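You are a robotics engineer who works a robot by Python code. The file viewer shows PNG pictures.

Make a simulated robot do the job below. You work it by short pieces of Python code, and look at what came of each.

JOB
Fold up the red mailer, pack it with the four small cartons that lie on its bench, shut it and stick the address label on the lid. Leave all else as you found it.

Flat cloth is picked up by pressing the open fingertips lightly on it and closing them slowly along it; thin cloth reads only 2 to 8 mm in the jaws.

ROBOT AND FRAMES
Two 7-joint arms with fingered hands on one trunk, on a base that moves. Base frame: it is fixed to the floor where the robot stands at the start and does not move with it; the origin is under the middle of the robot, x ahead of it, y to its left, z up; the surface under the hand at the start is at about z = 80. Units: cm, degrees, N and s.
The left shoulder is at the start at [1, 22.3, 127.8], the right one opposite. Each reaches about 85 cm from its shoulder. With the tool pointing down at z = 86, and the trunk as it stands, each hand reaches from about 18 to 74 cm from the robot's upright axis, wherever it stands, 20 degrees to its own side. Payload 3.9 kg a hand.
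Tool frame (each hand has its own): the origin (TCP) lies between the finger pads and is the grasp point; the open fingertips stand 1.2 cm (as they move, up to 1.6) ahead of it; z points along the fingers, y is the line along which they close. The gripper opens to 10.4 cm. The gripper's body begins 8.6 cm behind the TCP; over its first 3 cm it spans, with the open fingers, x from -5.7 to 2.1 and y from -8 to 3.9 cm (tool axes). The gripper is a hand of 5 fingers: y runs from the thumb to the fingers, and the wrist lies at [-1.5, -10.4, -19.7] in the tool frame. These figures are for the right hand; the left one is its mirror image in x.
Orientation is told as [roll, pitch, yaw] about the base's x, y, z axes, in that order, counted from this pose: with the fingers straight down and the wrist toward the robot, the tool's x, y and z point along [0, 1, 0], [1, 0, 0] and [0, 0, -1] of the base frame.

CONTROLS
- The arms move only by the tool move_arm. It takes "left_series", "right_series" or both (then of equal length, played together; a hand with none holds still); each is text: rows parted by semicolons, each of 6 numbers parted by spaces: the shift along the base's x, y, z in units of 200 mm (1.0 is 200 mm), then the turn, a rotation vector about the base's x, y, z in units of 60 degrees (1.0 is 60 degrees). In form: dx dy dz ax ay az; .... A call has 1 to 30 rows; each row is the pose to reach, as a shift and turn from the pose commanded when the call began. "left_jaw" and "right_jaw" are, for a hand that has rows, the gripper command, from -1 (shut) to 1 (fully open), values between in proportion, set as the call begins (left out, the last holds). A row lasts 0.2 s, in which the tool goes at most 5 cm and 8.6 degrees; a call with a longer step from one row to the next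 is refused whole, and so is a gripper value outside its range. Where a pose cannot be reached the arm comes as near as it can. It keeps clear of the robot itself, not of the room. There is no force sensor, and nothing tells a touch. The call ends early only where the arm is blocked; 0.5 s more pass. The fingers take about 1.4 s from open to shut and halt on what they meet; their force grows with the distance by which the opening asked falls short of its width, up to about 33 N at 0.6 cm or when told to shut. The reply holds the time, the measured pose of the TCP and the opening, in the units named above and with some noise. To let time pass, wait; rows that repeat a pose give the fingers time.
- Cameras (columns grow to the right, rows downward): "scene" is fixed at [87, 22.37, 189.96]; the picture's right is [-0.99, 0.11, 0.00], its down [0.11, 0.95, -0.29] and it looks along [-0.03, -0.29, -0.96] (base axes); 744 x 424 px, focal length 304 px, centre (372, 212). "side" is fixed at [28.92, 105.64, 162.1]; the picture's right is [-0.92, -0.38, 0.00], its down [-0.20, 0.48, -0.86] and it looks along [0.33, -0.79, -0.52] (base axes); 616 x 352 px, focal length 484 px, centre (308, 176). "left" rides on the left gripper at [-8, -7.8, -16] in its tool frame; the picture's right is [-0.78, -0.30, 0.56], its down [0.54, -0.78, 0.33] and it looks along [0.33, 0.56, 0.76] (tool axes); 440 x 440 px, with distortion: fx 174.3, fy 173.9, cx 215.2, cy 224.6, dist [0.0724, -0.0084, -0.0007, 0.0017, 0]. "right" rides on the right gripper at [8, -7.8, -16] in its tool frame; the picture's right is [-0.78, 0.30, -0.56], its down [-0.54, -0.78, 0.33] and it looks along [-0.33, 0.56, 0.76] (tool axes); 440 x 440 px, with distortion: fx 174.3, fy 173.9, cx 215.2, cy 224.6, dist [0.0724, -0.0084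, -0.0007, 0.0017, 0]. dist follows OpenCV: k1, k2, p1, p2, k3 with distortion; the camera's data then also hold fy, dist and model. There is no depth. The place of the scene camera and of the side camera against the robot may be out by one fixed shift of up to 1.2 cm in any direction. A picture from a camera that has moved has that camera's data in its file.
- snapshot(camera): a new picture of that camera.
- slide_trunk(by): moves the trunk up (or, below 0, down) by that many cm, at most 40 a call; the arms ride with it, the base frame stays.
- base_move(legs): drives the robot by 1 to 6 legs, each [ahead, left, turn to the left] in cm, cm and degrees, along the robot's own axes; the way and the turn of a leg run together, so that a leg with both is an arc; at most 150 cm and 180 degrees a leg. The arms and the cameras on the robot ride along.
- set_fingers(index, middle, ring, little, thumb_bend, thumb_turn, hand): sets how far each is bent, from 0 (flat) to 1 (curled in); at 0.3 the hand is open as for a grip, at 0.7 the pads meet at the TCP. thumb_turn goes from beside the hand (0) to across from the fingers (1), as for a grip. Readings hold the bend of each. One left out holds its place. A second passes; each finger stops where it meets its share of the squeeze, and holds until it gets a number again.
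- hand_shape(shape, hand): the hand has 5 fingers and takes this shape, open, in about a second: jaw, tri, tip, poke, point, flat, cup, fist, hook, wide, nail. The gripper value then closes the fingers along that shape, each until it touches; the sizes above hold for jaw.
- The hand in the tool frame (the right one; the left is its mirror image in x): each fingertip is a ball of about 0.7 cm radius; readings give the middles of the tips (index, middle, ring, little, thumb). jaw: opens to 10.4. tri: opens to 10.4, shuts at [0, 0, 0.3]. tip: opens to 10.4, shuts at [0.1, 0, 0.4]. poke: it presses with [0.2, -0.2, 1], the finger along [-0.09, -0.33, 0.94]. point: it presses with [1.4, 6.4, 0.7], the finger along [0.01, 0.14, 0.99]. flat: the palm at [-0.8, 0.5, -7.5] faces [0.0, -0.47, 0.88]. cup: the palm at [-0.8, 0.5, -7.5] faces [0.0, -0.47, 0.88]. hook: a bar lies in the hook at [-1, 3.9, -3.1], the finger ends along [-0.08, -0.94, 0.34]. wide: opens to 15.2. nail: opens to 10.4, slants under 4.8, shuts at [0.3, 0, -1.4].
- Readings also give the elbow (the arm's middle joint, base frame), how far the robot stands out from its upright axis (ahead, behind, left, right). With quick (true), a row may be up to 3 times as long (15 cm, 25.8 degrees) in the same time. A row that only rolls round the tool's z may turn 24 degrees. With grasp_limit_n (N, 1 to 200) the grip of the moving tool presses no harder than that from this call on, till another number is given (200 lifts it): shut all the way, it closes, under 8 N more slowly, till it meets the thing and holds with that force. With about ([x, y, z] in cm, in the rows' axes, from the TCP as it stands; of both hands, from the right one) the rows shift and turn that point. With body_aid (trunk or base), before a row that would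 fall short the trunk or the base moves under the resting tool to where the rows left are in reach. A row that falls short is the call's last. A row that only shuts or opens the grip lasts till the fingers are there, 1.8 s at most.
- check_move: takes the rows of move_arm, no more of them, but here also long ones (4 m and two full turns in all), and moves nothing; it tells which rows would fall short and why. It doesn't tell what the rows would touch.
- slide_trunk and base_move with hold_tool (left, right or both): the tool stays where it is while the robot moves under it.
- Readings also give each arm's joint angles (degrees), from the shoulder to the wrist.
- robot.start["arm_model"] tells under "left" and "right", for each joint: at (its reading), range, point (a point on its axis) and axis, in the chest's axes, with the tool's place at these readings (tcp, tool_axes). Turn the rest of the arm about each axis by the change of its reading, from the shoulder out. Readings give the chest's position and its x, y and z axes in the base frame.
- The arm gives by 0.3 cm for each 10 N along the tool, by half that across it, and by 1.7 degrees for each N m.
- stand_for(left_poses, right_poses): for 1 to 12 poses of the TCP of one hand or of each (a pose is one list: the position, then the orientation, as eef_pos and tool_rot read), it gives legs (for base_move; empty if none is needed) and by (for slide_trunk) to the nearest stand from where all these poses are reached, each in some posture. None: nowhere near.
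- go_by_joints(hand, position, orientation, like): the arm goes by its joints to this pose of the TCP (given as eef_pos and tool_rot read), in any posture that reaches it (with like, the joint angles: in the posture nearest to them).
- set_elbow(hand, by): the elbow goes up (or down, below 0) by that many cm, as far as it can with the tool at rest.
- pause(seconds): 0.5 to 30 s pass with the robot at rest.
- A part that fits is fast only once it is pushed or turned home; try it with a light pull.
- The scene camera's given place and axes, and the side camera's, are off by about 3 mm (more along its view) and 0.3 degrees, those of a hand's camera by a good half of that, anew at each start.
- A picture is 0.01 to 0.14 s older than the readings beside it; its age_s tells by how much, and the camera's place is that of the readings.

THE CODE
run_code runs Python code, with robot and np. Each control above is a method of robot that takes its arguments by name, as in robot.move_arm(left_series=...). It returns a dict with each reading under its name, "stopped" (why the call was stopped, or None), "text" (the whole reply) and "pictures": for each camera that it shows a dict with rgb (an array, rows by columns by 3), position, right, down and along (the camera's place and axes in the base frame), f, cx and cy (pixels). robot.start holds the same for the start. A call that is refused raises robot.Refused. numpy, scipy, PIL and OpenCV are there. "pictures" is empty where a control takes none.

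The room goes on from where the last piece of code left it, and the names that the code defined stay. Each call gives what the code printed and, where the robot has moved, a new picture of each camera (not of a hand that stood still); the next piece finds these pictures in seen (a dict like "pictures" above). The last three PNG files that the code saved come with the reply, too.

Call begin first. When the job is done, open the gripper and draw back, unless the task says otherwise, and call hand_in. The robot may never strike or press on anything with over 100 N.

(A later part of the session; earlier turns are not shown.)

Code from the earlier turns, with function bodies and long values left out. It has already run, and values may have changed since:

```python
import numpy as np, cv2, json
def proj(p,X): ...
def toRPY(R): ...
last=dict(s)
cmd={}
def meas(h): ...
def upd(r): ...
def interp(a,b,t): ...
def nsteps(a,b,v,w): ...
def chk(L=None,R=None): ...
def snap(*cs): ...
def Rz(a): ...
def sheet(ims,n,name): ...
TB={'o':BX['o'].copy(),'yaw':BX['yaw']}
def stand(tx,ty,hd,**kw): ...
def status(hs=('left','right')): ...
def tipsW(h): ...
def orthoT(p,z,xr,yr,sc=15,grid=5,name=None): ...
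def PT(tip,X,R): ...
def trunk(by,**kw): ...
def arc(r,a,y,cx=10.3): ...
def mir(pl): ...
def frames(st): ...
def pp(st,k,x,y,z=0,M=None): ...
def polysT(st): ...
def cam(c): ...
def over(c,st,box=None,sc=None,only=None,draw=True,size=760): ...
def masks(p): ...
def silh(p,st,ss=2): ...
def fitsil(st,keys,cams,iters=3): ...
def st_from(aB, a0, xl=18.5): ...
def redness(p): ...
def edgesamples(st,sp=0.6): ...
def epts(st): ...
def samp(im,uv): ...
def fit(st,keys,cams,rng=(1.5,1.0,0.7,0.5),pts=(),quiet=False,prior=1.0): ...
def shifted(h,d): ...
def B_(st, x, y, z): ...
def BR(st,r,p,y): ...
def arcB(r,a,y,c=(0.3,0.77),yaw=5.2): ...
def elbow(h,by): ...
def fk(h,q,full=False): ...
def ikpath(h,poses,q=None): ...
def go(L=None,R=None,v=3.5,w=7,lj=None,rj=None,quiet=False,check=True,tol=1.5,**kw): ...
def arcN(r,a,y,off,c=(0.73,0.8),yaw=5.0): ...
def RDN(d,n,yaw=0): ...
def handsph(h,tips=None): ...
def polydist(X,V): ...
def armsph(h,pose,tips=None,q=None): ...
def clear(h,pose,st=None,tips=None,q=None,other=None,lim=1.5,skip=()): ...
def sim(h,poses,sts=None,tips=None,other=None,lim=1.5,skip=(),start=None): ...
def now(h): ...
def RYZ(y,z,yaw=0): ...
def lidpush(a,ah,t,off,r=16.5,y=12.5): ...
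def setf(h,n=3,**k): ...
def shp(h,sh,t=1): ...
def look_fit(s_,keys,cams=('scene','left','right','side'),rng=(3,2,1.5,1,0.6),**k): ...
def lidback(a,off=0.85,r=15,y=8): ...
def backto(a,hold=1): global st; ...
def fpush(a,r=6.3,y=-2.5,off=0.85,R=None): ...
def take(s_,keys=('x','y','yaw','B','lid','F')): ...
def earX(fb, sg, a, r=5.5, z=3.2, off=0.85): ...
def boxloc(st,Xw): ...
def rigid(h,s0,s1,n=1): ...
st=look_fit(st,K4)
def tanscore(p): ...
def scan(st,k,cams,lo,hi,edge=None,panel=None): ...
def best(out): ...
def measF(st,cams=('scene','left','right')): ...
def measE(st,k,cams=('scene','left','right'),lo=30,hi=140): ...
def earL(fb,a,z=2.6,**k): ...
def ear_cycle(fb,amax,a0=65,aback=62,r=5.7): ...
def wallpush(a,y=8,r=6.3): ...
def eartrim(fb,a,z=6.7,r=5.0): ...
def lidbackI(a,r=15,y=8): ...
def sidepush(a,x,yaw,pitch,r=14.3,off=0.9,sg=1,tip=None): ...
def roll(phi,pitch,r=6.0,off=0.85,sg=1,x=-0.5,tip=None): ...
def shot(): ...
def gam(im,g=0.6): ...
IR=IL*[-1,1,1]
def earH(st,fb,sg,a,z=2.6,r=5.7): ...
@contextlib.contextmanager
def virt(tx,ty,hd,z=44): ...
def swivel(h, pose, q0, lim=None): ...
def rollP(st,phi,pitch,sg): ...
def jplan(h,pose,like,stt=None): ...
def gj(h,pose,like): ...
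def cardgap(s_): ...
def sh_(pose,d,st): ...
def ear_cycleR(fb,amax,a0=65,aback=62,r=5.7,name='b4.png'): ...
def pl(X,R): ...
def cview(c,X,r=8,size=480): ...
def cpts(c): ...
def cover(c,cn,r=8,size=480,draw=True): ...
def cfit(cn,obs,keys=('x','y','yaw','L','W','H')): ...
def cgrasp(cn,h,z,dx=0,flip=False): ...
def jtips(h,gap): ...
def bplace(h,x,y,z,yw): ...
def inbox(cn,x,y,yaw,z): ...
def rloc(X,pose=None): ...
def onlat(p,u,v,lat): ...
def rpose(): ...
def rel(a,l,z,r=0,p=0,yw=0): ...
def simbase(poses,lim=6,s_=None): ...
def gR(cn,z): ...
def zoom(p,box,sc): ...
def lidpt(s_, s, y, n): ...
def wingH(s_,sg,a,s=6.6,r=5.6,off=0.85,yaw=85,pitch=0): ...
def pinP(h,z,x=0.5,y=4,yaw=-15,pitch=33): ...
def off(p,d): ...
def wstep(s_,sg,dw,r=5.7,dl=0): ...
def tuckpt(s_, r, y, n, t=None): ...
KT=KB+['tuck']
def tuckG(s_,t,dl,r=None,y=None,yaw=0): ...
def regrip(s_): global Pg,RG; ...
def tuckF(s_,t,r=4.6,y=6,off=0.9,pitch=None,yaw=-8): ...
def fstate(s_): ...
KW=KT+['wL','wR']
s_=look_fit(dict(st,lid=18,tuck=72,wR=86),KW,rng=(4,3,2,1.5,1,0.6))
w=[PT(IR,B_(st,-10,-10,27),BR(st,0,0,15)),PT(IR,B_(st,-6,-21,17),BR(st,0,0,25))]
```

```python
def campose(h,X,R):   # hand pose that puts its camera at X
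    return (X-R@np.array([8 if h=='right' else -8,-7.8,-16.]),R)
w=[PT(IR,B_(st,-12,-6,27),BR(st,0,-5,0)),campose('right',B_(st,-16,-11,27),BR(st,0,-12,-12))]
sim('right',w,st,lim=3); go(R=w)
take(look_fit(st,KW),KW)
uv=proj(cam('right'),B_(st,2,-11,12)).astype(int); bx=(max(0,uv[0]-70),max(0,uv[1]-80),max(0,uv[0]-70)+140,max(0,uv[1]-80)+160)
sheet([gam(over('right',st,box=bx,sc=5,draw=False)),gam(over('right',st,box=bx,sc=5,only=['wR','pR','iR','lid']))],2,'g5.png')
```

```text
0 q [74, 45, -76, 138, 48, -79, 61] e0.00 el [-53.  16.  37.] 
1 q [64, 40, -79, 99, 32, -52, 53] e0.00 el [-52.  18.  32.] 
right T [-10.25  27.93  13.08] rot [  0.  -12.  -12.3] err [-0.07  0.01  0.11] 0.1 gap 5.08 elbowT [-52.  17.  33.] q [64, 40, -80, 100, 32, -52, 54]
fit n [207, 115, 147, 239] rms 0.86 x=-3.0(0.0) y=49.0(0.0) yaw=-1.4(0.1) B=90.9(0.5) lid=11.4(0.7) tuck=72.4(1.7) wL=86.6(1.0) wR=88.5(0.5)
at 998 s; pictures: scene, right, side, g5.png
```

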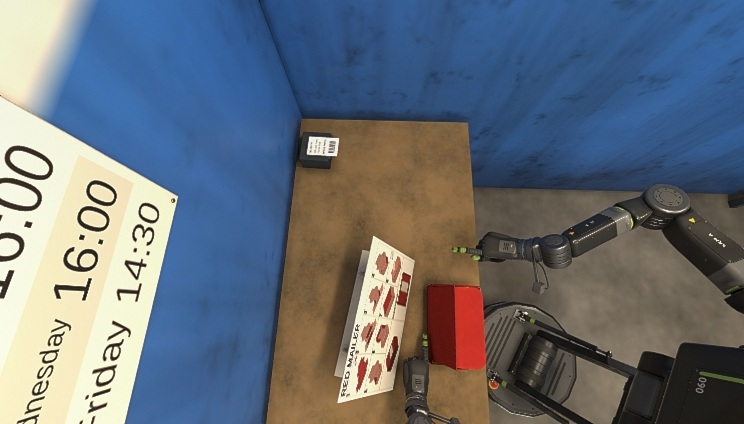

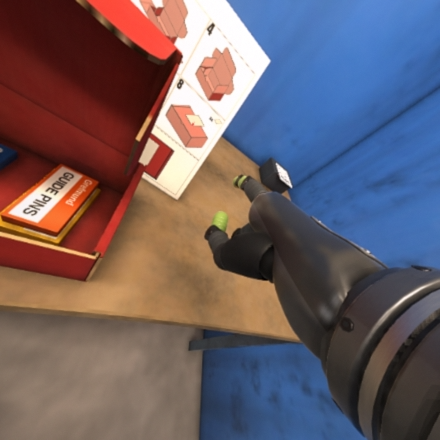

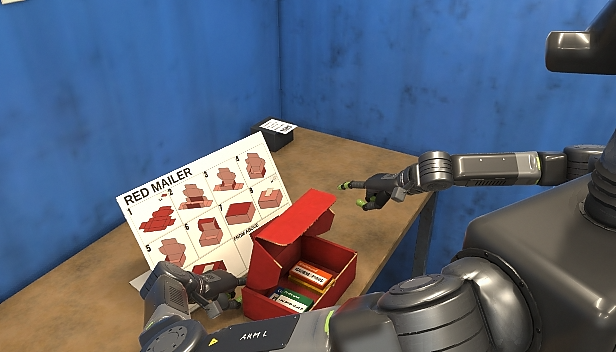

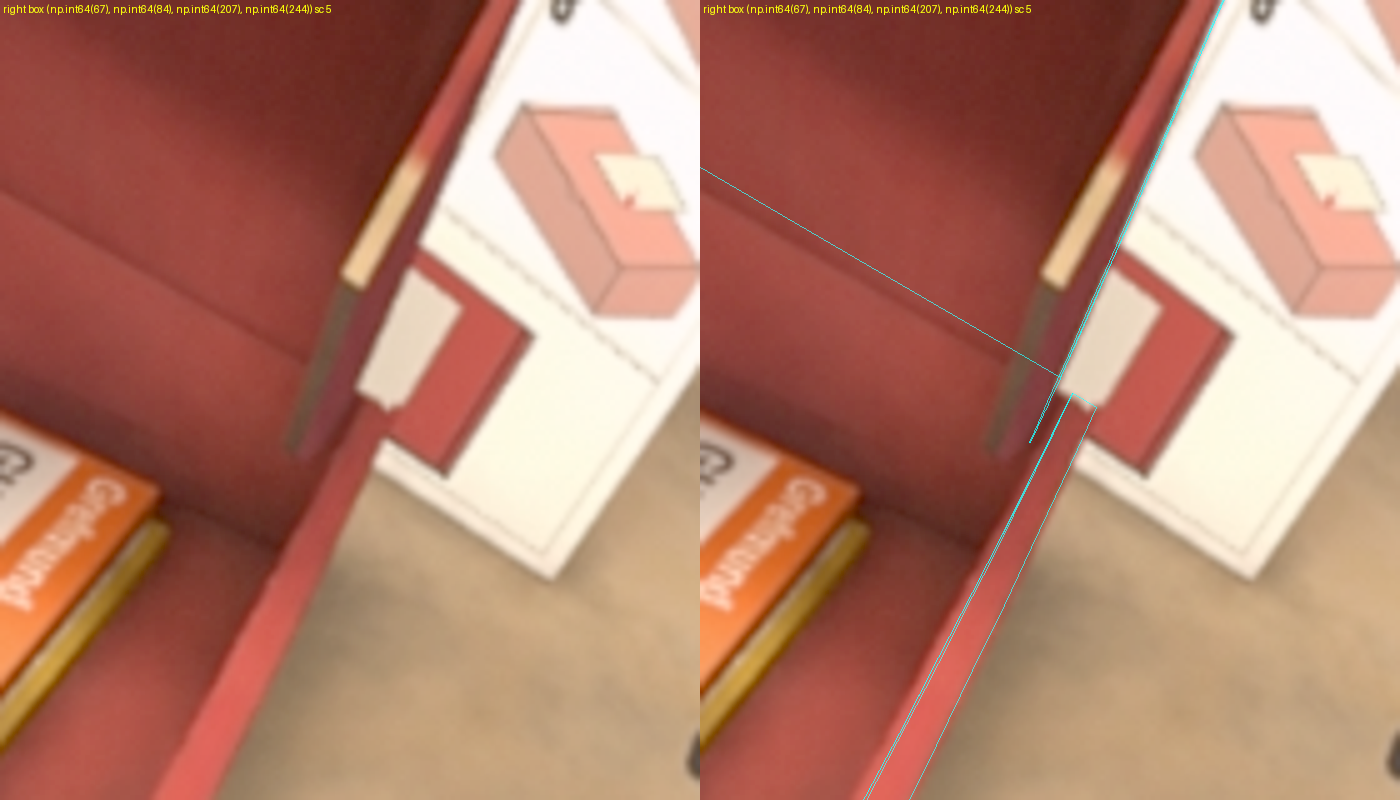

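```python
st.update(wR=93,wL=91)
go(R=(B_(st,-14,-10,24),BR(st,0,0,-5)),quiet=True)
shp('right','jaw'); go(R=[cmd['right']]*2,rj=0.12,grasp_limit_n=200,quiet=True); upd(robot.pause(seconds=1))
TJ=np.mean([upd(robot.pause(seconds=0.5))['right_fingertips'] for i in range(3)],0); print(TJ.round(2))
take(look_fit(st,KT),KT)
def cornerG(s_,t,g,r=4.5,y=5.5,off=0.95,yaw=0,tips=None):
    tips=TJ if tips is None else tips; th=tips[4]; fg=(tips[0]+tips[1])/2; d=fg-th; D=np.hypot(d[1],d[2]); a0=np.degrees(np.arctan2(-d[2],d[1]))
    X=tuckpt(s_,r,y,-off,t); a=np.radians(s_['B']+s_['lid']); n=np.array([-np.sin(a),0,np.cos(a)]); u=np.array([np.cos(a),0,np.sin(a)])
    wt=(X-lidpt(s_,0,0,0))@n; dw=-g-wt; du=-np.sqrt(D*D-dw*dw); v=du*u+dw*n
    pitch=-(np.degrees(np.arctan2(v[2],v[0]))-a0)
    return PT(th,B_(s_,*X),BR(s_,0,pitch,yaw))
def Ls(tilt): return dict(st,lid=tilt+90-st['B'])
t0=st['tuck']; tl0=st['B']+st['lid']-90
CP=[(tl0+3,80,1.4),(22,88,1.3),(32,95,1.1),(42,102,0.9),(52,108,0.85),(61,109,0.85),(68,108,0.85)]
g0=cornerG(st,t0,1.5,off=1.2); pre=(g0[0]-g0[1]@np.array([0,0,5.]),g0[1])
w=[(B_(st,-10,0,29),BR(st,0,10,0)),pre,g0]
print([round(toRPY(Rz(-TB['yaw'])@cornerG(Ls(l),t,g)[1])[1]) for l,t,g in CP])
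sim('right',w+[cornerG(Ls(l),t,g) for l,t,g in CP],[st]*3+[dict(Ls(l),tuck=t) for l,t,g in CP],lim=1.2,other=now('left'))
chk(R=w+[cornerG(Ls(l),t,g) for l,t,g in CP])
```

```text
right jaw [0.3, 0.3, 0.3, 0.31, 0.34, 0.97] [[0.57, 5.89, 0.33], [-1.12, 5.92, 0.43], [-2.67, 5.98, 0.03], [-4.34, 5.72, -1.94], [0.12, -6.01, 0.07]]
[[ 0.61  3.63  0.45]
 [-1.1   3.58  0.34]
 [-2.7   3.69  0.  ]
 [-4.27  3.89 -1.15]
 [-0.04 -3.69  0.28]]
fit n [195, 101, 242, 231] rms 0.76 x=-3.0(0.0) y=49.0(0.0) yaw=-1.2(0.1) B=90.3(0.4) lid=13.0(0.6) tuck=72.4(1.3)
[22, 15, 6, -2, -11, -20, -27]
0 q [86, 14, -74, 101, 67, -90, 54] e0.00 el [-38.  25.  42.] 
1 q [92, -20, -76, 37, 76, -89, 26] e0.67 el [-30.  44.  47.] 
2 q [100, -23, -75, 2, 80, -79, -17] e0.92 el [-30.  44.  50.] lid:idxT 0.6,midT 0.7,ringT 1.0 | tuck:thT 0.3,th2 1.2
3 q [-66, -23, -147, 2, -164, -115, 172] e5.52 el [-79.  73.  34.] lid:idxT 0.5,midT 0.6,ringT 0.9 | tuck:thT 0.0,th2 0.9
4 q [-66, -23, -147, 2, -164, -115, 172] e5.44 el [-79.  73.  34.] lid:idxT 0.4,midT 0.5,ringT 0.8 | tuck:thT 0.0,th2 0.8
5 q [-66, -23, -147, 2, -164, -115, 172] e5.35 el [-79.  73.  34.] lid:idxT 0.2,midT 0.3,ringT 0.6 | tuck:thT 0.1,th2 0.7
6 q [-66, -23, -147, 2, -164, -115, 172] e5.29 el [-79.  73.  34.] lid:idxT 0.0,midT 0.1,ringT 0.4 | tuck:thT 0.1,th2 0.6
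7 q [-66, -23, -147, 2, -164, -115, 172] e5.25 el [-79.  73.  34.] lid:idxT -0.0,midT 0.0,ringT 0.3 | tuck:thT 0.0,th2 0.5
8 q [-66, -23, -147, 2, -164, -115, 172] e5.21 el [-79.  73.  34.] lid:idxT -0.0,midT 0.0,ringT 0.3 | tuck:thT 0.0,th2 0.5
9 q [-66, -23, -147, 2, -164, -115, 172] e5.19 el [-79.  73.  34.] F:thT 0.5 | lid:idxT -0.0,midT 0.0,ringT 0.3 | tuck:thT 0.0,th2 0.5
right hand would fall short: row 2, 3 (row 2: joint 2 at its end (1 is at the shoulder); short by 2.5 cm and 3.0 degrees; another posture of the arm reaches the last pose; with body_aid the robot looks for a place from which the rows are in reach)
right fingertips at the last pose, as now bent (base frame): [[62.1, 36.4, 92.8], [61.8, 34.7, 92.8], [61.5, 33.2, 93.2], [60.8, 31.7, 94.3], [55.5, 36.9, 89.6]]
at 1006 s; pictures: scene, right, side
```

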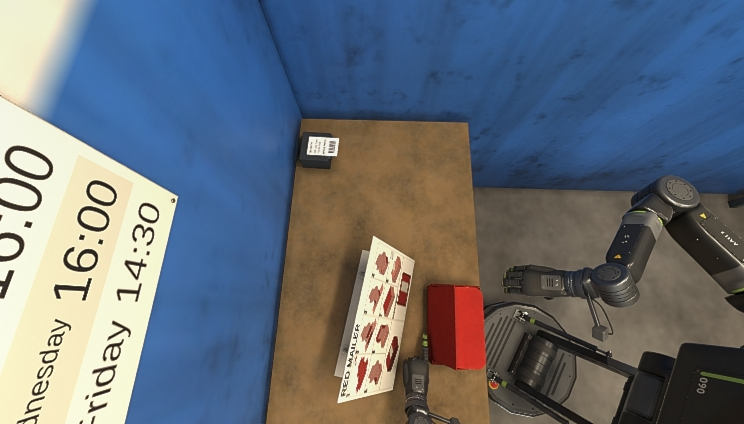

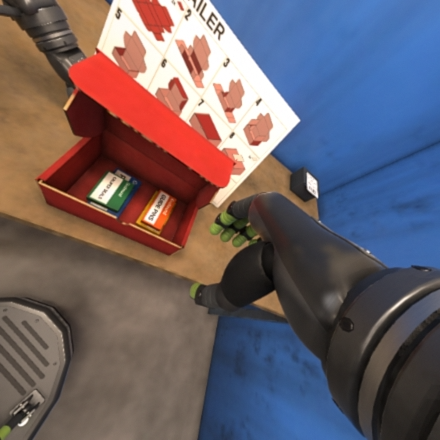

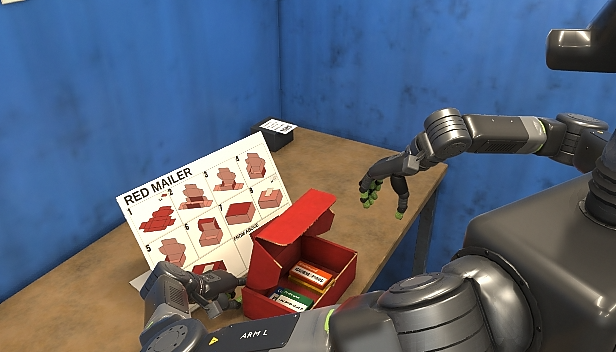

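```python
print(st, CP)
status()
```

```text
{'x': np.float64(-3.0337413816640595), 'y': np.float64(48.996964509119), 'yaw': np.float64(-1.2041919751897958), 'B': np.float64(90.28478918478301), 'lid': np.float64(12.98153185668959), 'F': 88.25719267654752, 'eFL': 90, 'eBL': 90, 'sL': 90, 'pL': 90, 'iL': 90, 'eFR': 90, 'eBR': 90, 'sR': 90, 'pR': 90, 'iR': 90, 'wR': 93, 'wL': 91, 'tuck': np.float64(72.44789311327968)} [(np.float64(16.266321041472594), 80, 1.4), (22, 88, 1.3), (32, 95, 1.1), (42, 102, 0.9), (52, 108, 0.85), (61, 109, 0.85), (68, 108, 0.85)]
left T [ 8.12 61.7   0.64] rot [ -0.1  -9.9 -95.6] err [ 0.09 -0.05  0.26] 0.2 gap 4.7 elbowT [-12.  93.  29.] q [52, 43, -67, 56, 119, -51, -80]
right T [-17.2   39.33  24.06] rot [ 0.1  0.1 -6.5] err [0.06 0.01 0.06] 0.2 gap 5.82 elbowT [-48.  17.  38.] q [77, 36, -76, 119, 53, -80, 56]
at 1006 s; pictures: none, as the robot has not moved
```

```python
snap('scene','side','left','right')
ims=[over(c,st,size=640) for c in ('scene','side','left','right')]
sheet(ims,2,'a.png')
```

```text
at 1006 s; pictures: a.png
```

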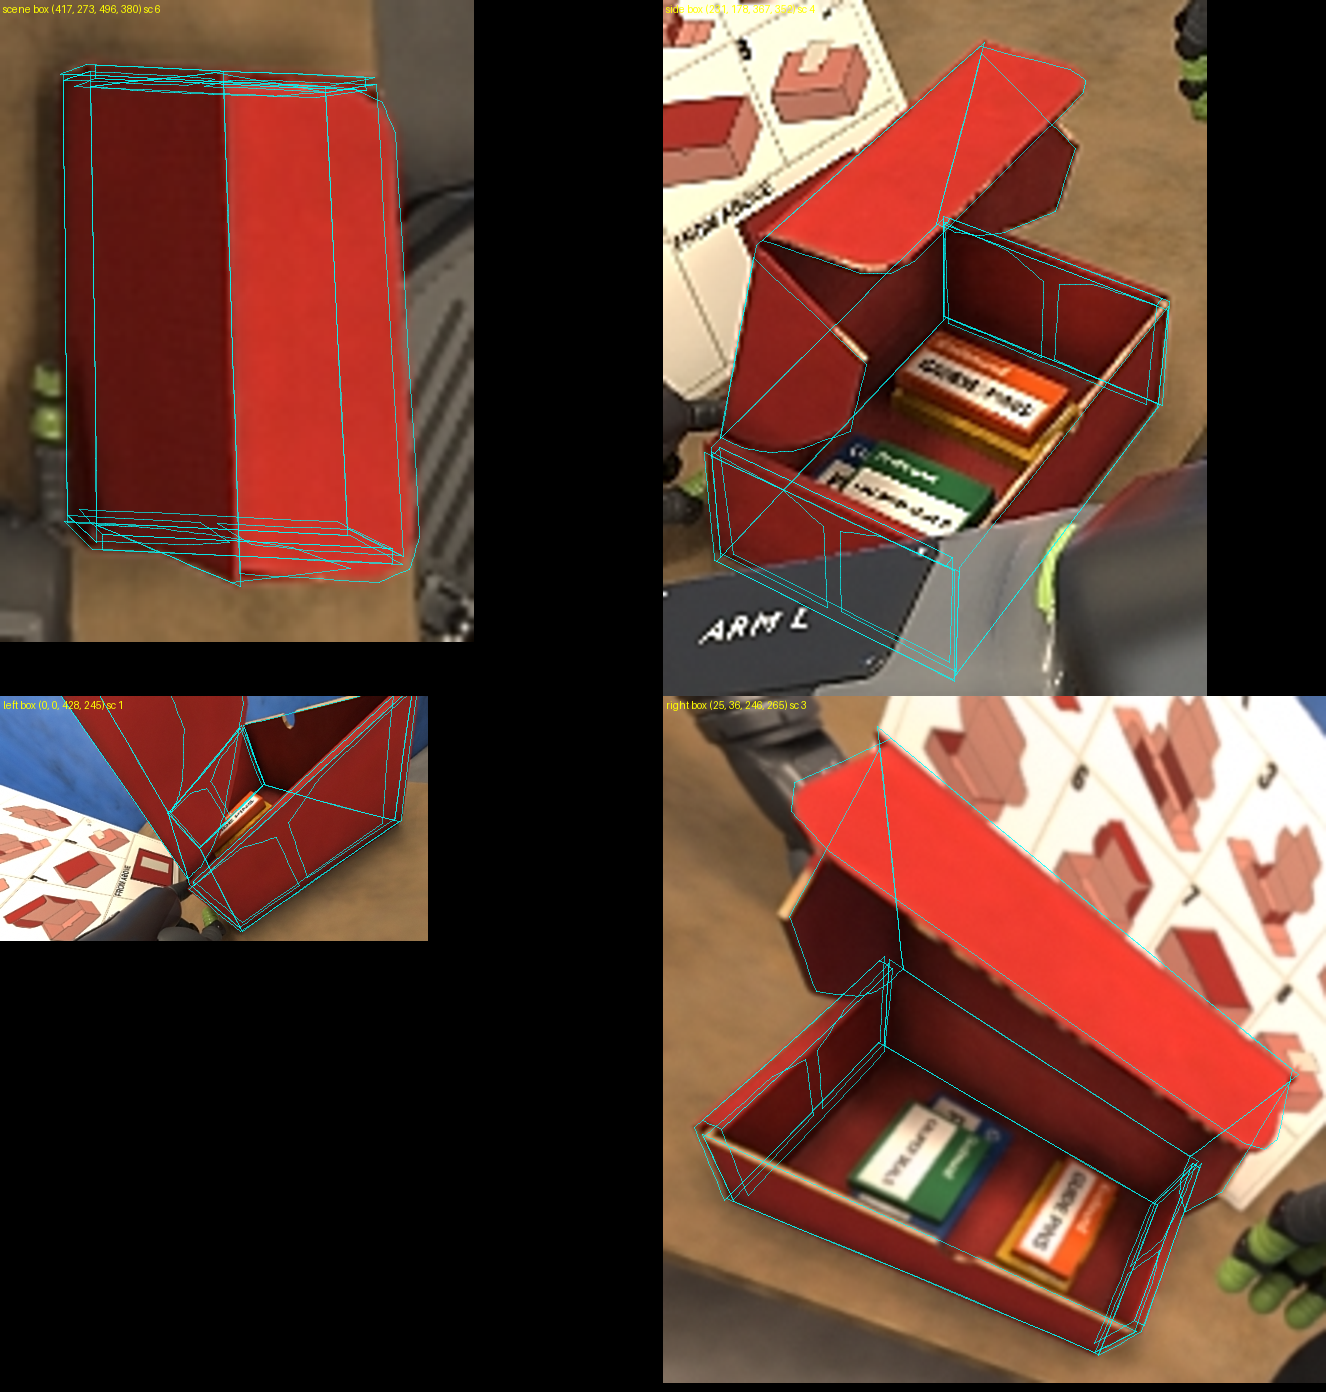

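```python
def pathposes(yaw=0,y=5.5,r=4.5,CP_=None):
    CP_=CP_ or CP
    return [cornerG(Ls(a),t,g,r=r,y=y,yaw=yaw) for a,t,g in CP_]
PP=pathposes()
for p in PP: print(boxloc(st,p[0]).round(1) if 'boxloc' in dir() else '', np.round(toRPY(Rz(-st['yaw']-TB['yaw'])@p[1]),0))
for S in [(-52.1,66.2,-31),(-48,66,-22),(-48,68,-15),(-46,68,-15),(-46,68,-10),(-46,70,-20),(-48,72,-20)]:
    with virt(*S):
        ql=ikpath('left',[cmd['left']]*6)[-1]
        cur=cmd['right']; seq=[]
        pre=shifted('right',[0,0,0]); 
        for p in [(PP[0][0]+[0,0,4],PP[0][1])]+PP:
            k=nsteps(cur,p,4,8); seq+=[interp(cur,p,(j+1)/k) for j in range(k)]; cur=p
        pr=ikpath('right',[cmd['right']]*5+seq)
        Q=np.array([x[0] for x in pr]); E=max(x[2] for x in pr[5:])
        print(S,'L',ql[0].round(),'e%.3f'%ql[2],'| R emax %.3f'%E,'min',Q.min(0).round(),'max',Q.max(0).round())
print(last['stands out'])
```

```text
[ 2.4  5.5 22. ] [ 0. 22.  0.]
[ 1.1  5.5 20.8] [ 0. 15.  0.]
[-0.7  5.5 18.9] [-0.  6.  0.]
[-2.1  5.5 16.8] [-0. -2.  0.]
[-3.   5.5 14.6] [ -0. -11.   0.]
[-3.7  5.5 12.8] [ -0. -20.   0.]
[-4.3  5.5 11.5] [  0. -27.   0.]
(-52.1, 66.2, -31) L [ 51.  43. -67.  55. 120. -51. -80.] e0.000 | R emax 0.001 min [ 62. -18. -97.  41.  -3. -85.  28.] max [ 89.  36. -76. 118.  72. -64.  84.]
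(-48, 66, -22) L [ 54.  35. -71.  58. 115. -50. -77.] e0.002 | R emax 0.001 min [ 61.   3. -99.  72.  -8. -91.  46.] max [ 86.  51. -74. 134.  71. -75.  89.]
(-48, 68, -15) L [ 58.  20. -73.  43. 114. -55. -81.] e0.001 | R emax 0.001 min [ 58.  15. -97.  80. -10. -93.  49.] max [ 85.  64. -72. 138.  71. -77.  90.]
(-46, 68, -15) L [ 57.  24. -74.  52. 113. -51. -76.] e0.000 | R emax 0.001 min [ 57.  17. -98.  86. -12. -94.  52.] max [ 85.  67. -71. 142.  72. -80.  91.]
(-46, 68, -10) L [ 59.  15. -75.  43. 113. -55. -80.] e0.000 | R emax 0.001 min [ 56.  23. -98.  91. -14. -96.  56.] max [ 84.  74. -71. 144.  72. -81.  93.]
(-46, 70, -20) L [ 56.  29. -74.  58. 112. -47. -72.] e0.000 | R emax 0.001 min [ 56.  13. -96.  82. -11. -92.  47.] max [ 85.  64. -72. 137.  72. -73.  87.]
(-48, 72, -20) L [ 58.  23. -73.  47. 113. -50. -76.] e0.000 | R emax 0.001 min [ 55.  13. -92.  76.  -9. -91.  42.] max [ 86.  64. -71. 132.  72. -67.  84.]
[60.1, 33.1, 50.6, 46.9]
at 1006 s; pictures: none, as the robot has not moved
```

```python
l0=cmd['left']; r0=cmd['right']
stand(-49,66.5,-23,hold_tool='both')
status()
print(boxloc(st,meas('left')[0]).round(2), boxloc(st,l0[0]).round(2))
PP=pathposes()
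pre=(PP[0][0]+[0,0,4.5],PP[0][1])
chk(R=[ (B_(st,-10,5.5,29),BR(st,0,10,0)), pre]+PP)
sim('right',[(B_(st,-14,-5,29),BR(st,0,5,0)),(B_(st,-6,5.5,29),BR(st,0,15,0)),pre]+PP,[st,st,st]+[dict(Ls(a),tuck=t) for a,t,g in CP],tips=TJ,other=now('left'))
```

```text
stop None robot at T [-49.41  66.23] -22.8 out [60.8, 33.2, 46.5, 53.1]
left T [ 8.11 61.68  0.65] rot [ -0.1  -9.8 -95.3] err [0. 0. 0.] 0.0 gap 4.77 elbowT [-11.  93.  28.] q [55, 35, -71, 56, 115, -51, -76]
right T [-17.23  39.2   24.22] rot [-0.1 -0.2 -6.5] err [0. 0. 0.] 0.0 gap 5.82 elbowT [-46.  15.  38.] q [76, 50, -74, 132, 53, -83, 63]
[10.88 12.92  0.65] [10.8  12.99  0.38]
every row is in reach
right fingertips at the last pose, as now bent (base frame): [[62.1, 36.5, 92.6], [61.8, 34.8, 92.6], [61.5, 33.3, 93.0], [60.9, 31.7, 94.2], [55.5, 36.9, 89.4]]
0 q [84, 40, -71, 128, 66, -91, 62] e0.00 el [-40.  17.  42.] 
1 q [88, 13, -75, 99, 70, -95, 61] e0.00 el [-29.  28.  43.] 
2 q [88, 1, -77, 68, 72, -90, 43] e0.00 el [-26.  34.  43.] lid:idxT 1.5 | tuck:idxT 1.5
3 q [84, 1, -79, 69, 70, -87, 44] e0.00 el [-26.  34.  41.] lid:idxT 0.5,midT 0.6,ringT 0.9 | tuck:thT 0.0,th2 0.9
4 q [82, 7, -81, 81, 63, -83, 52] e0.00 el [-27.  31.  39.] lid:idxT 0.4,midT 0.5,ringT 0.8 | tuck:thT 0.0,th2 0.8
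5 q [79, 12, -84, 95, 53, -79, 62] e0.00 el [-29.  28.  38.] lid:idxT 0.2,midT 0.3,ringT 0.6 | tuck:thT 0.1,th2 0.7
6 q [76, 16, -88, 104, 40, -76, 70] e0.00 el [-31.  27.  36.] lid:idxT 0.0,midT 0.1,ringT 0.4 | tuck:thT 0.1,th2 0.6
7 q [72, 19, -92, 110, 24, -74, 78] e0.00 el [-32.  26.  34.] lid:idxT -0.0,midT 0.0,ringT 0.3 | tuck:thT 0.0,th2 0.5
8 q [66, 21, -96, 113, 7, -74, 84] e0.00 el [-34.  25.  31.] lid:idxT -0.0,midT 0.0,ringT 0.3 | tuck:thT 0.0,th2 0.5
9 q [62, 22, -100, 114, -7, -73, 89] e0.00 el [-36.  25.  29.] F:thT 0.5,th2 1.3 | lid:idxT -0.0,midT 0.0,ringT 0.3 | tuck:thT 0.0,th2 0.5
at 1009 s; pictures: scene, side
```

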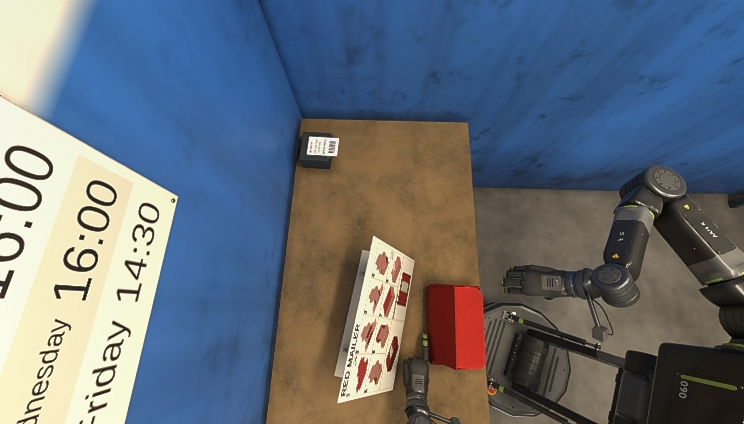

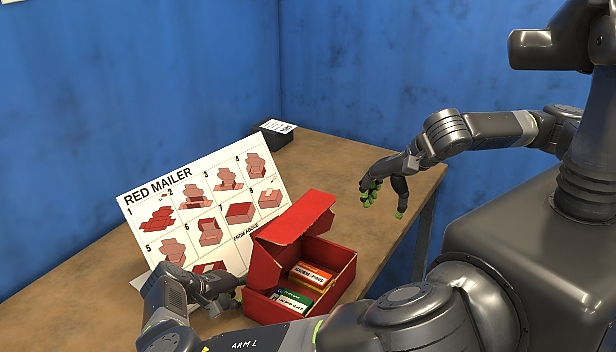

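```python
pre=(PP[0][0]+[0,0,5.0],PP[0][1])
go(R=[(B_(st,-14,-5,29),BR(st,0,5,0)),(B_(st,-6,5.5,29.5),BR(st,0,15,0)),(PP[0][0]+Rz(-9)@[-1.5,0,6.5],PP[0][1]),pre])
snap('scene','side','left','right')
ims=[over(c,st,size=640) for c in ('scene','side','left','right')]
sheet(ims,2,'a.png')
print([boxloc(st,x).round(1) for x in tipsW('right')])
```

```text
right T [-0.39 54.6  26.81] rot [ 0.  22.  -1.1] err [ 0.12  0.12 -0.18] 0.2 gap 5.82 elbowT [-26.  34.  43.] q [88, 1, -76, 68, 72, -91, 44]
[array([ 5.7,  6.3, 25. ]), array([ 5.7,  4.6, 25.2]), array([ 5.9,  3. , 25.4]), array([ 6.6,  1.4, 26.4]), array([-1. ,  5.6, 27.9])]
at 1012 s; pictures: scene, right, side, a.png
```

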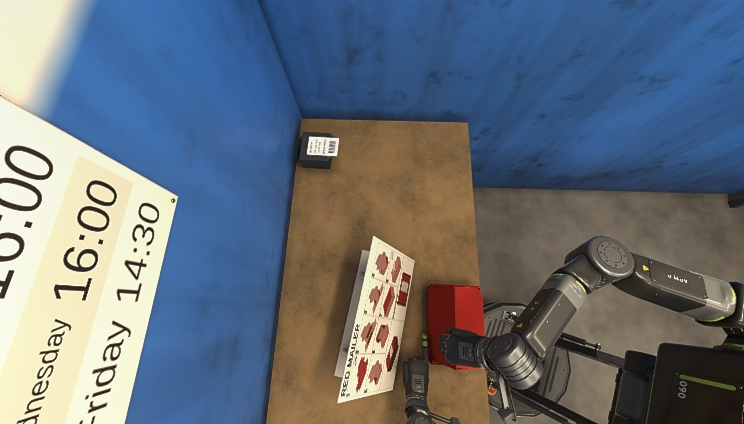

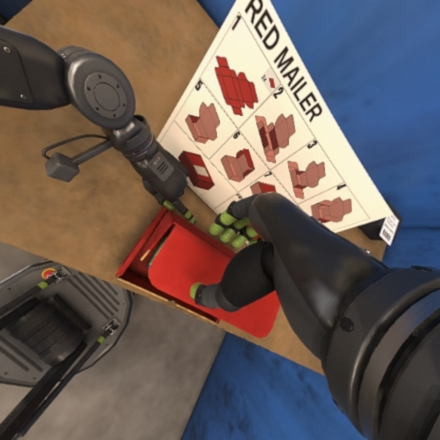

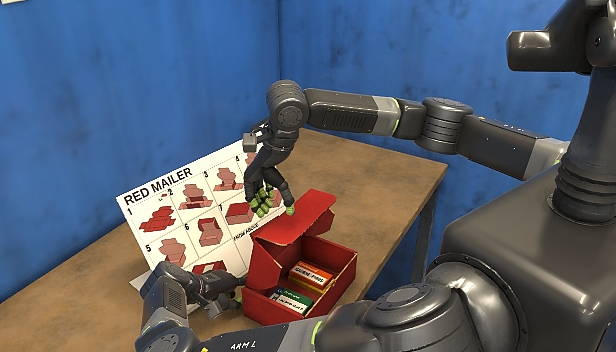

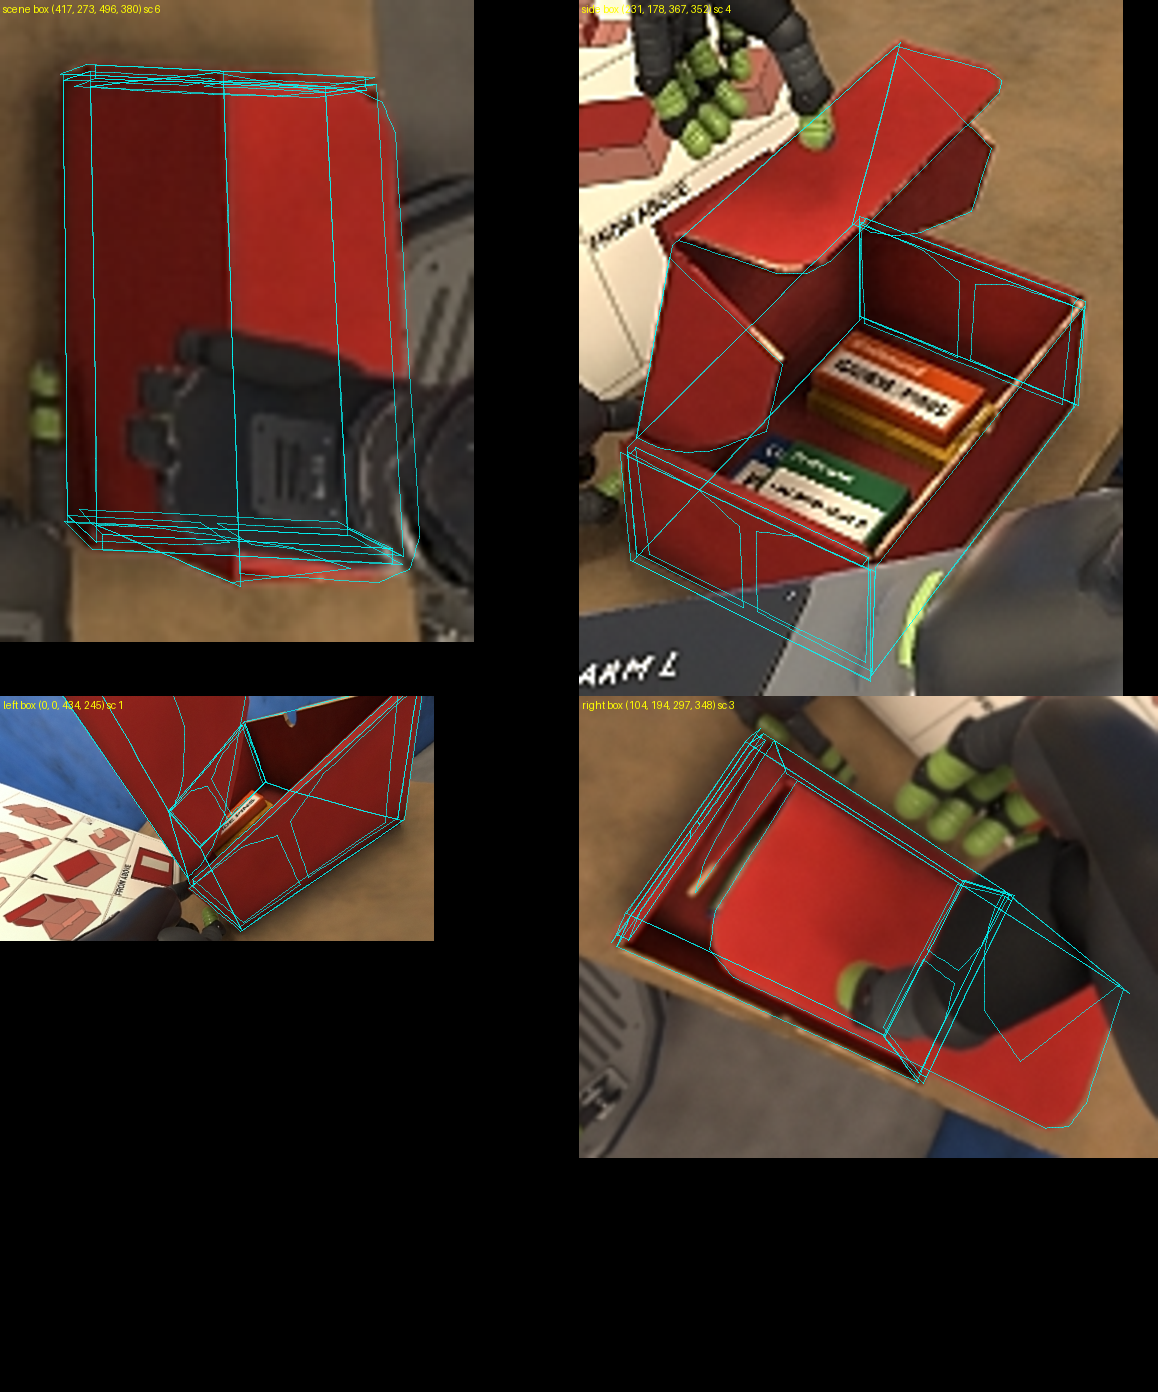

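```python
go(R=PP[0],v=1.5,w=4)
go(R=PP[1:3],v=1.0,w=3)
s2=look_fit(dict(Ls(31),tuck=90),KT)
print(s2 if not isinstance(s2,dict) else {k:round(float(s2[k]),1) for k in KT})
ims=[over(c,s2,size=640) for c in ('scene','side','left','right')]
sheet(ims,2,'a.png')
print([boxloc(st,x).round(1) for x in tipsW('right')])
```

```text
right T [-0.67 54.56 21.88] rot [ 0.  22.1 -1.2] err [-0.15  0.08 -0.11] 0.2 gap 5.99 elbowT [-26.  34.  40.] q [84, 2, -79, 69, 69, -87, 44]
right T [-3.7  54.41 18.85] rot [ 0.1  6.5 -1.2] err [-0.05 -0.14 -0.08] 0.4 gap 6.01 elbowT [-29.  29.  37.] q [78, 12, -84, 95, 52, -79, 62]
fit n [201, 153, 185, 189] rms 0.63 x=-3.0(0.0) y=49.0(0.0) yaw=-1.6(0.1) B=91.4(0.2) lid=28.4(0.3) tuck=92.7(0.9)
{'x': -3.0, 'y': 49.0, 'yaw': -1.6, 'B': 91.4, 'lid': 28.4, 'tuck': 92.7}
[array([ 2.8,  6. , 18. ]), array([ 2.7,  4.3, 18.1]), array([ 2.9,  2.7, 18.4]), array([ 3.2,  1.1, 19.5]), array([-4.5,  5.3, 18.9])]
at 1015 s; pictures: scene, right, side, a.png
```

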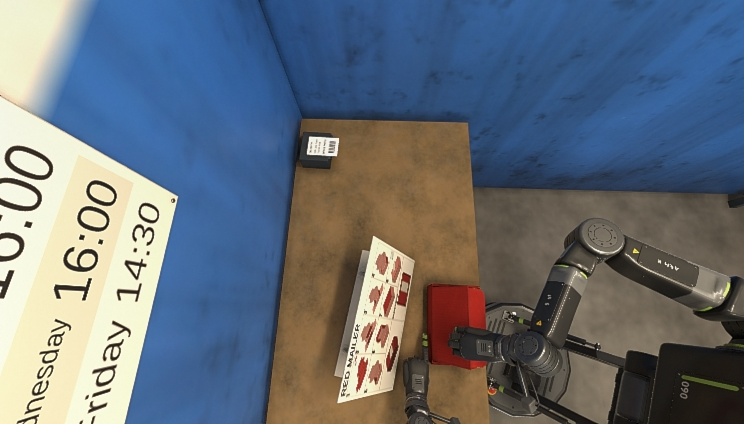

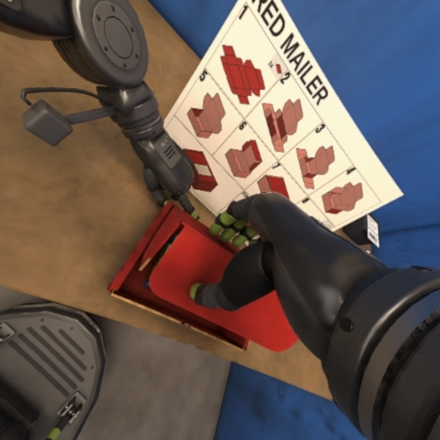

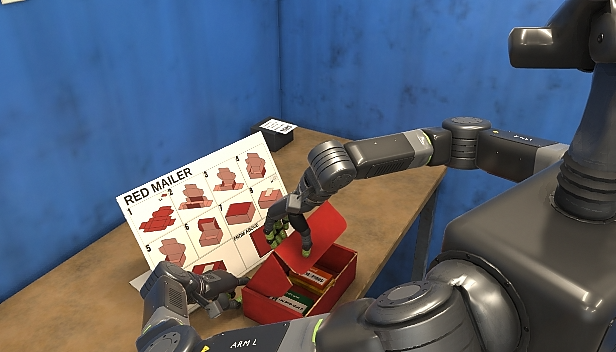

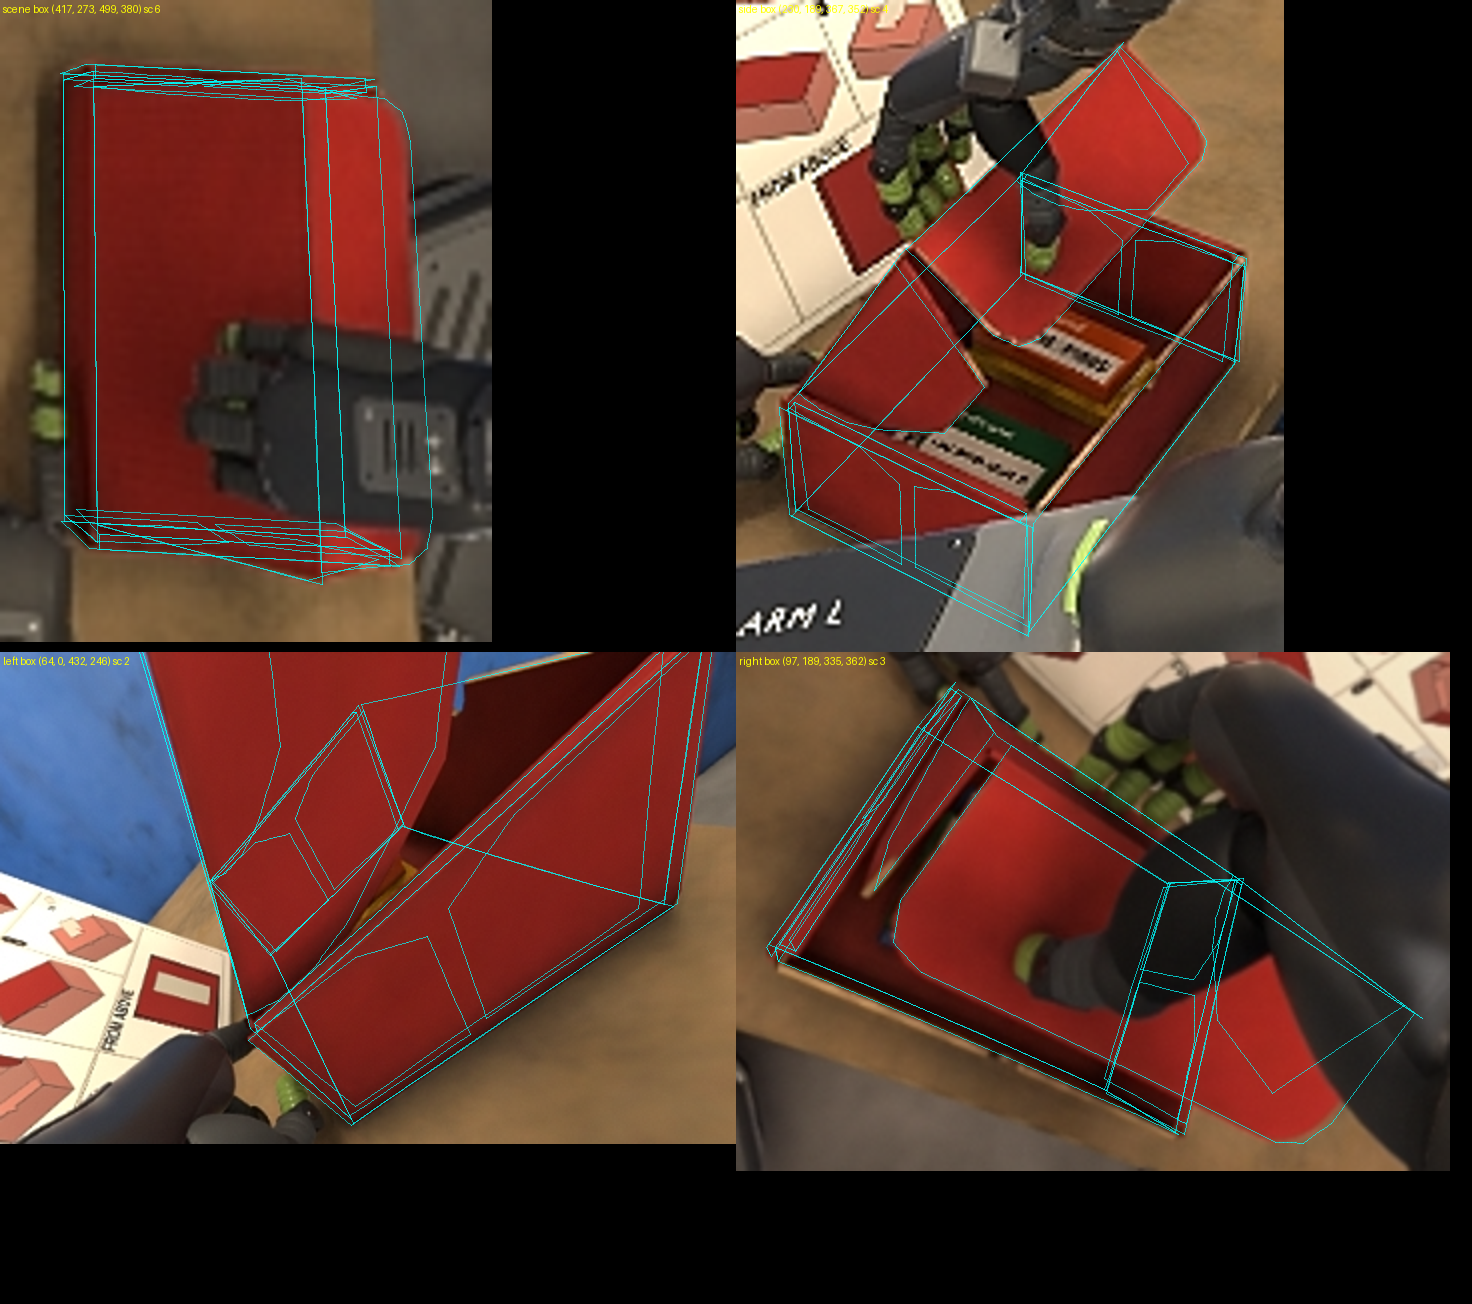

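```python
go(R=PP[3:5],v=1.0,w=3)
s2=look_fit(dict(Ls(50),tuck=104,B=91.4,lid=48.6),KT)
print({k:round(float(s2[k]),1) for k in KT}, 'tuck tip',tuckpt(s2,7.6,0,0).round(2))
ims=[over(c,s2,size=640) for c in ('scene','side','left','right')]
sheet(ims,2,'a.png')
print([boxloc(st,x).round(1) for x in tipsW('right')])
```

```text
right T [-5.99 54.75 14.74] rot [  0.3 -10.5  -1.2] err [-0.12  0.16  0.13] 0.5 gap 5.88 elbowT [-33.  26.  33.] q [70, 19, -91, 110, 24, -75, 76]
fit n [199, 155, 192, 128] rms 0.88 x=-3.2(0.0) y=49.0(0.0) yaw=-1.6(0.1) B=89.6(0.2) lid=52.3(0.6) tuck=103.7(0.9)
{'x': -3.2, 'y': 49.0, 'yaw': -1.6, 'B': 89.6, 'lid': 52.3, 'tuck': 103.7} tuck tip [-7.11  0.   10.65]
[array([ 0.6,  6.3, 15. ]), array([ 0.5,  4.6, 15.1]), array([ 0.6,  3. , 15.4]), array([ 0.5,  1.4, 16.6]), array([-6.8,  5.6, 13.7])]
at 1016 s; pictures: scene, right, side, a.png
```

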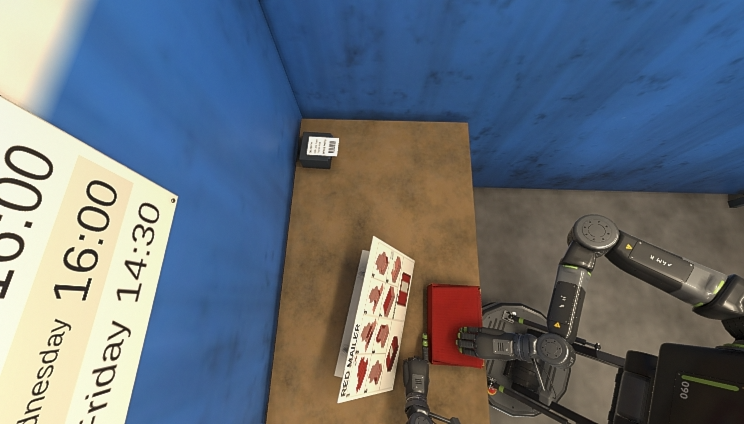

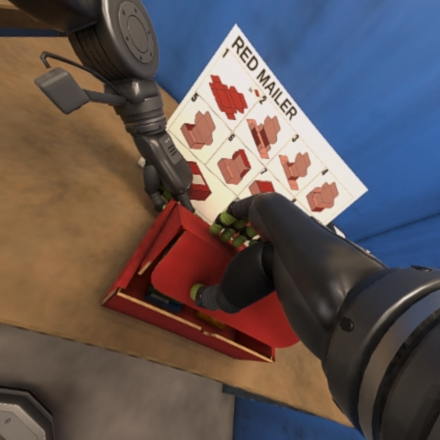

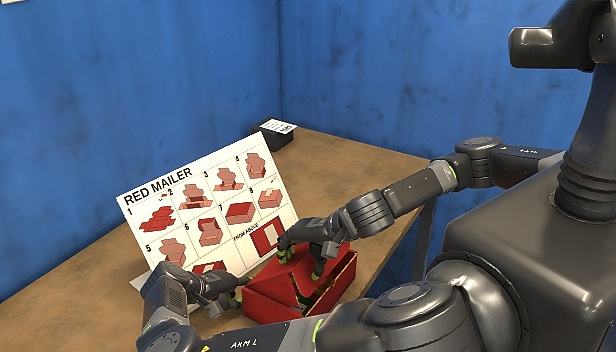

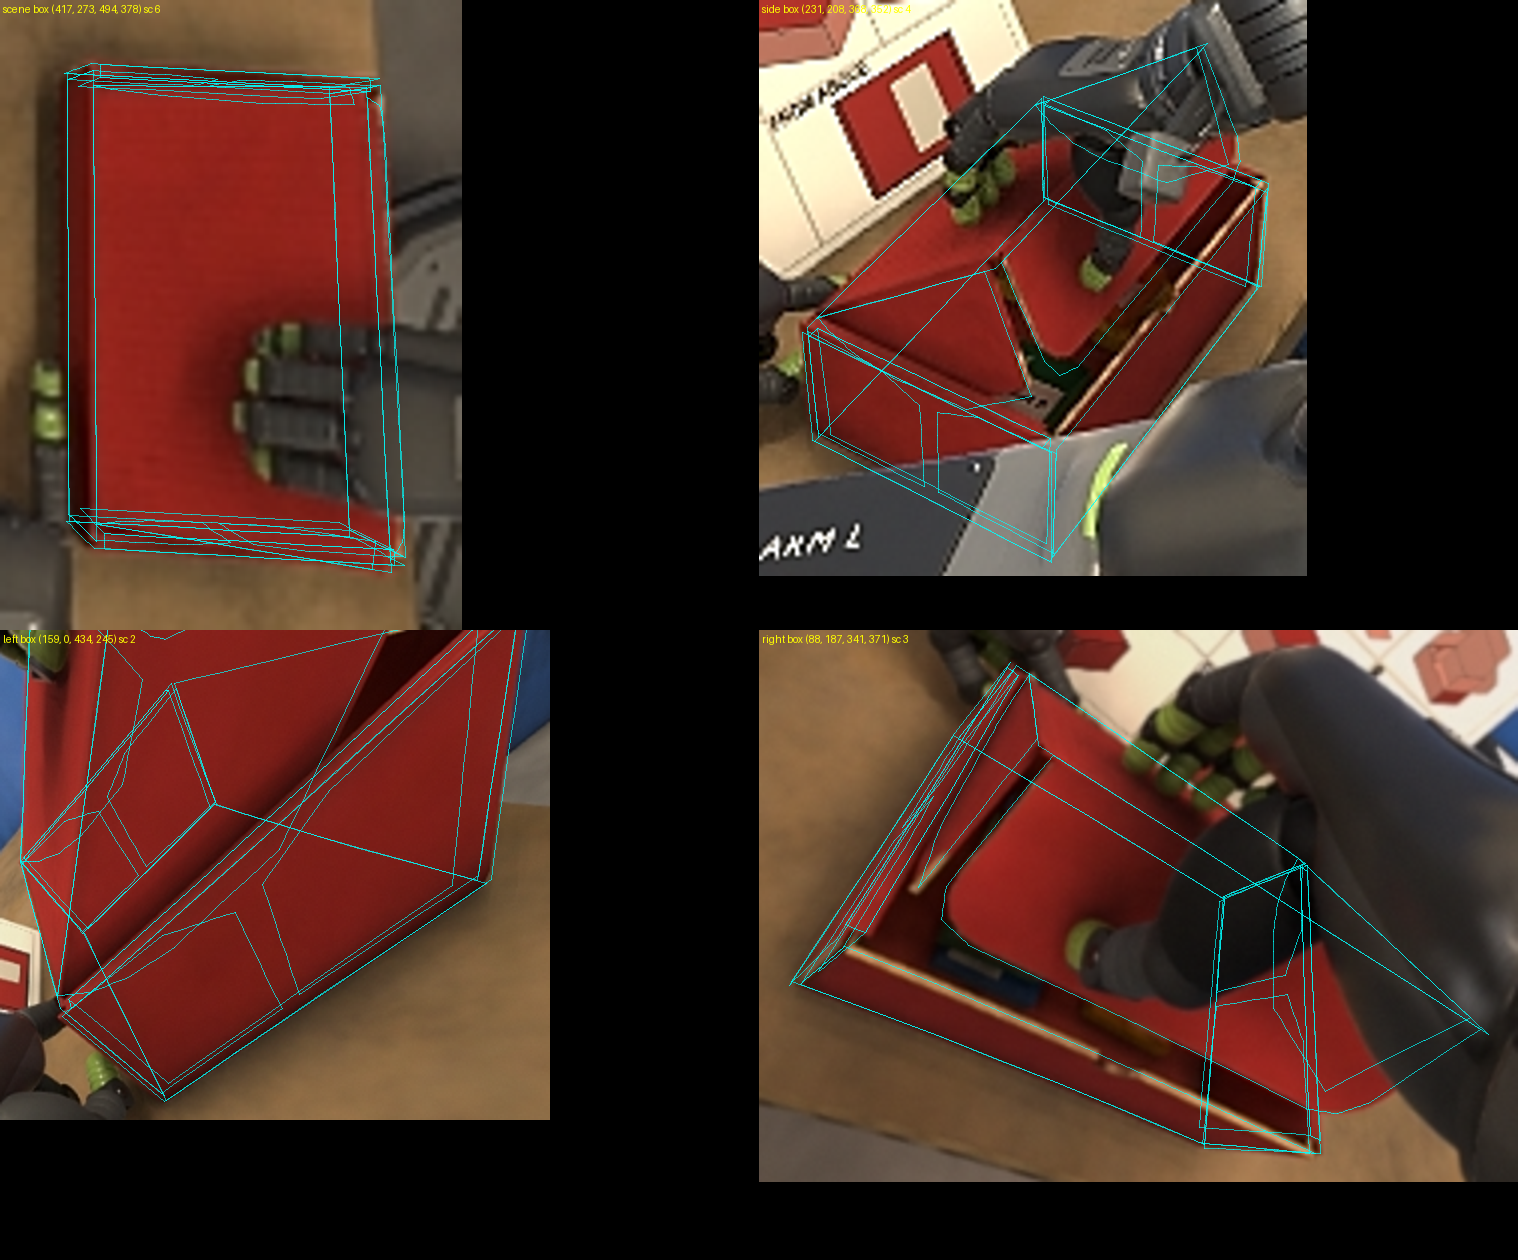

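```python
go(R=cornerG(Ls(57.5),110.5,0.85),v=0.8,w=2.5)
s2=look_fit(dict(s2,lid=58,tuck=106),KT)
print({k:round(float(s2[k]),1) for k in KT}, 'tuck tip',tuckpt(s2,7.6,0,0).round(2))
ims=[over(c,s2,size=640,draw=d) for c in ('side','right') for d in (True,False)]
sheet(ims,2,'a.png')
print([boxloc(st,x).round(1) for x in tipsW('right')])
```

```text
right T [-6.36 54.67 13.55] rot [ -0.1 -16.   -1.2] err [-0.13  0.07  0.08] 0.2 gap 5.76 elbowT [-33.  26.  32.] q [68, 20, -94, 112, 14, -74, 81]
fit n [274, 165, 182, 134] rms 0.81 x=-3.0(0.0) y=49.0(0.0) yaw=-1.8(0.1) B=89.9(0.2) lid=57.4(0.5) tuck=104.3(0.6)
{'x': -3.0, 'y': 49.0, 'yaw': -1.8, 'B': 89.9, 'lid': 57.4, 'tuck': 104.3} tuck tip [-7.22  0.    9.22]
[array([ 0. ,  6.2, 14.1]), array([-0.1,  4.6, 14.1]), array([-0.2,  2.9, 14.4]), array([-0.5,  1.3, 15.6]), array([-6.8,  5.6, 12.3])]
at 1018 s; pictures: scene, right, side, a.png
```

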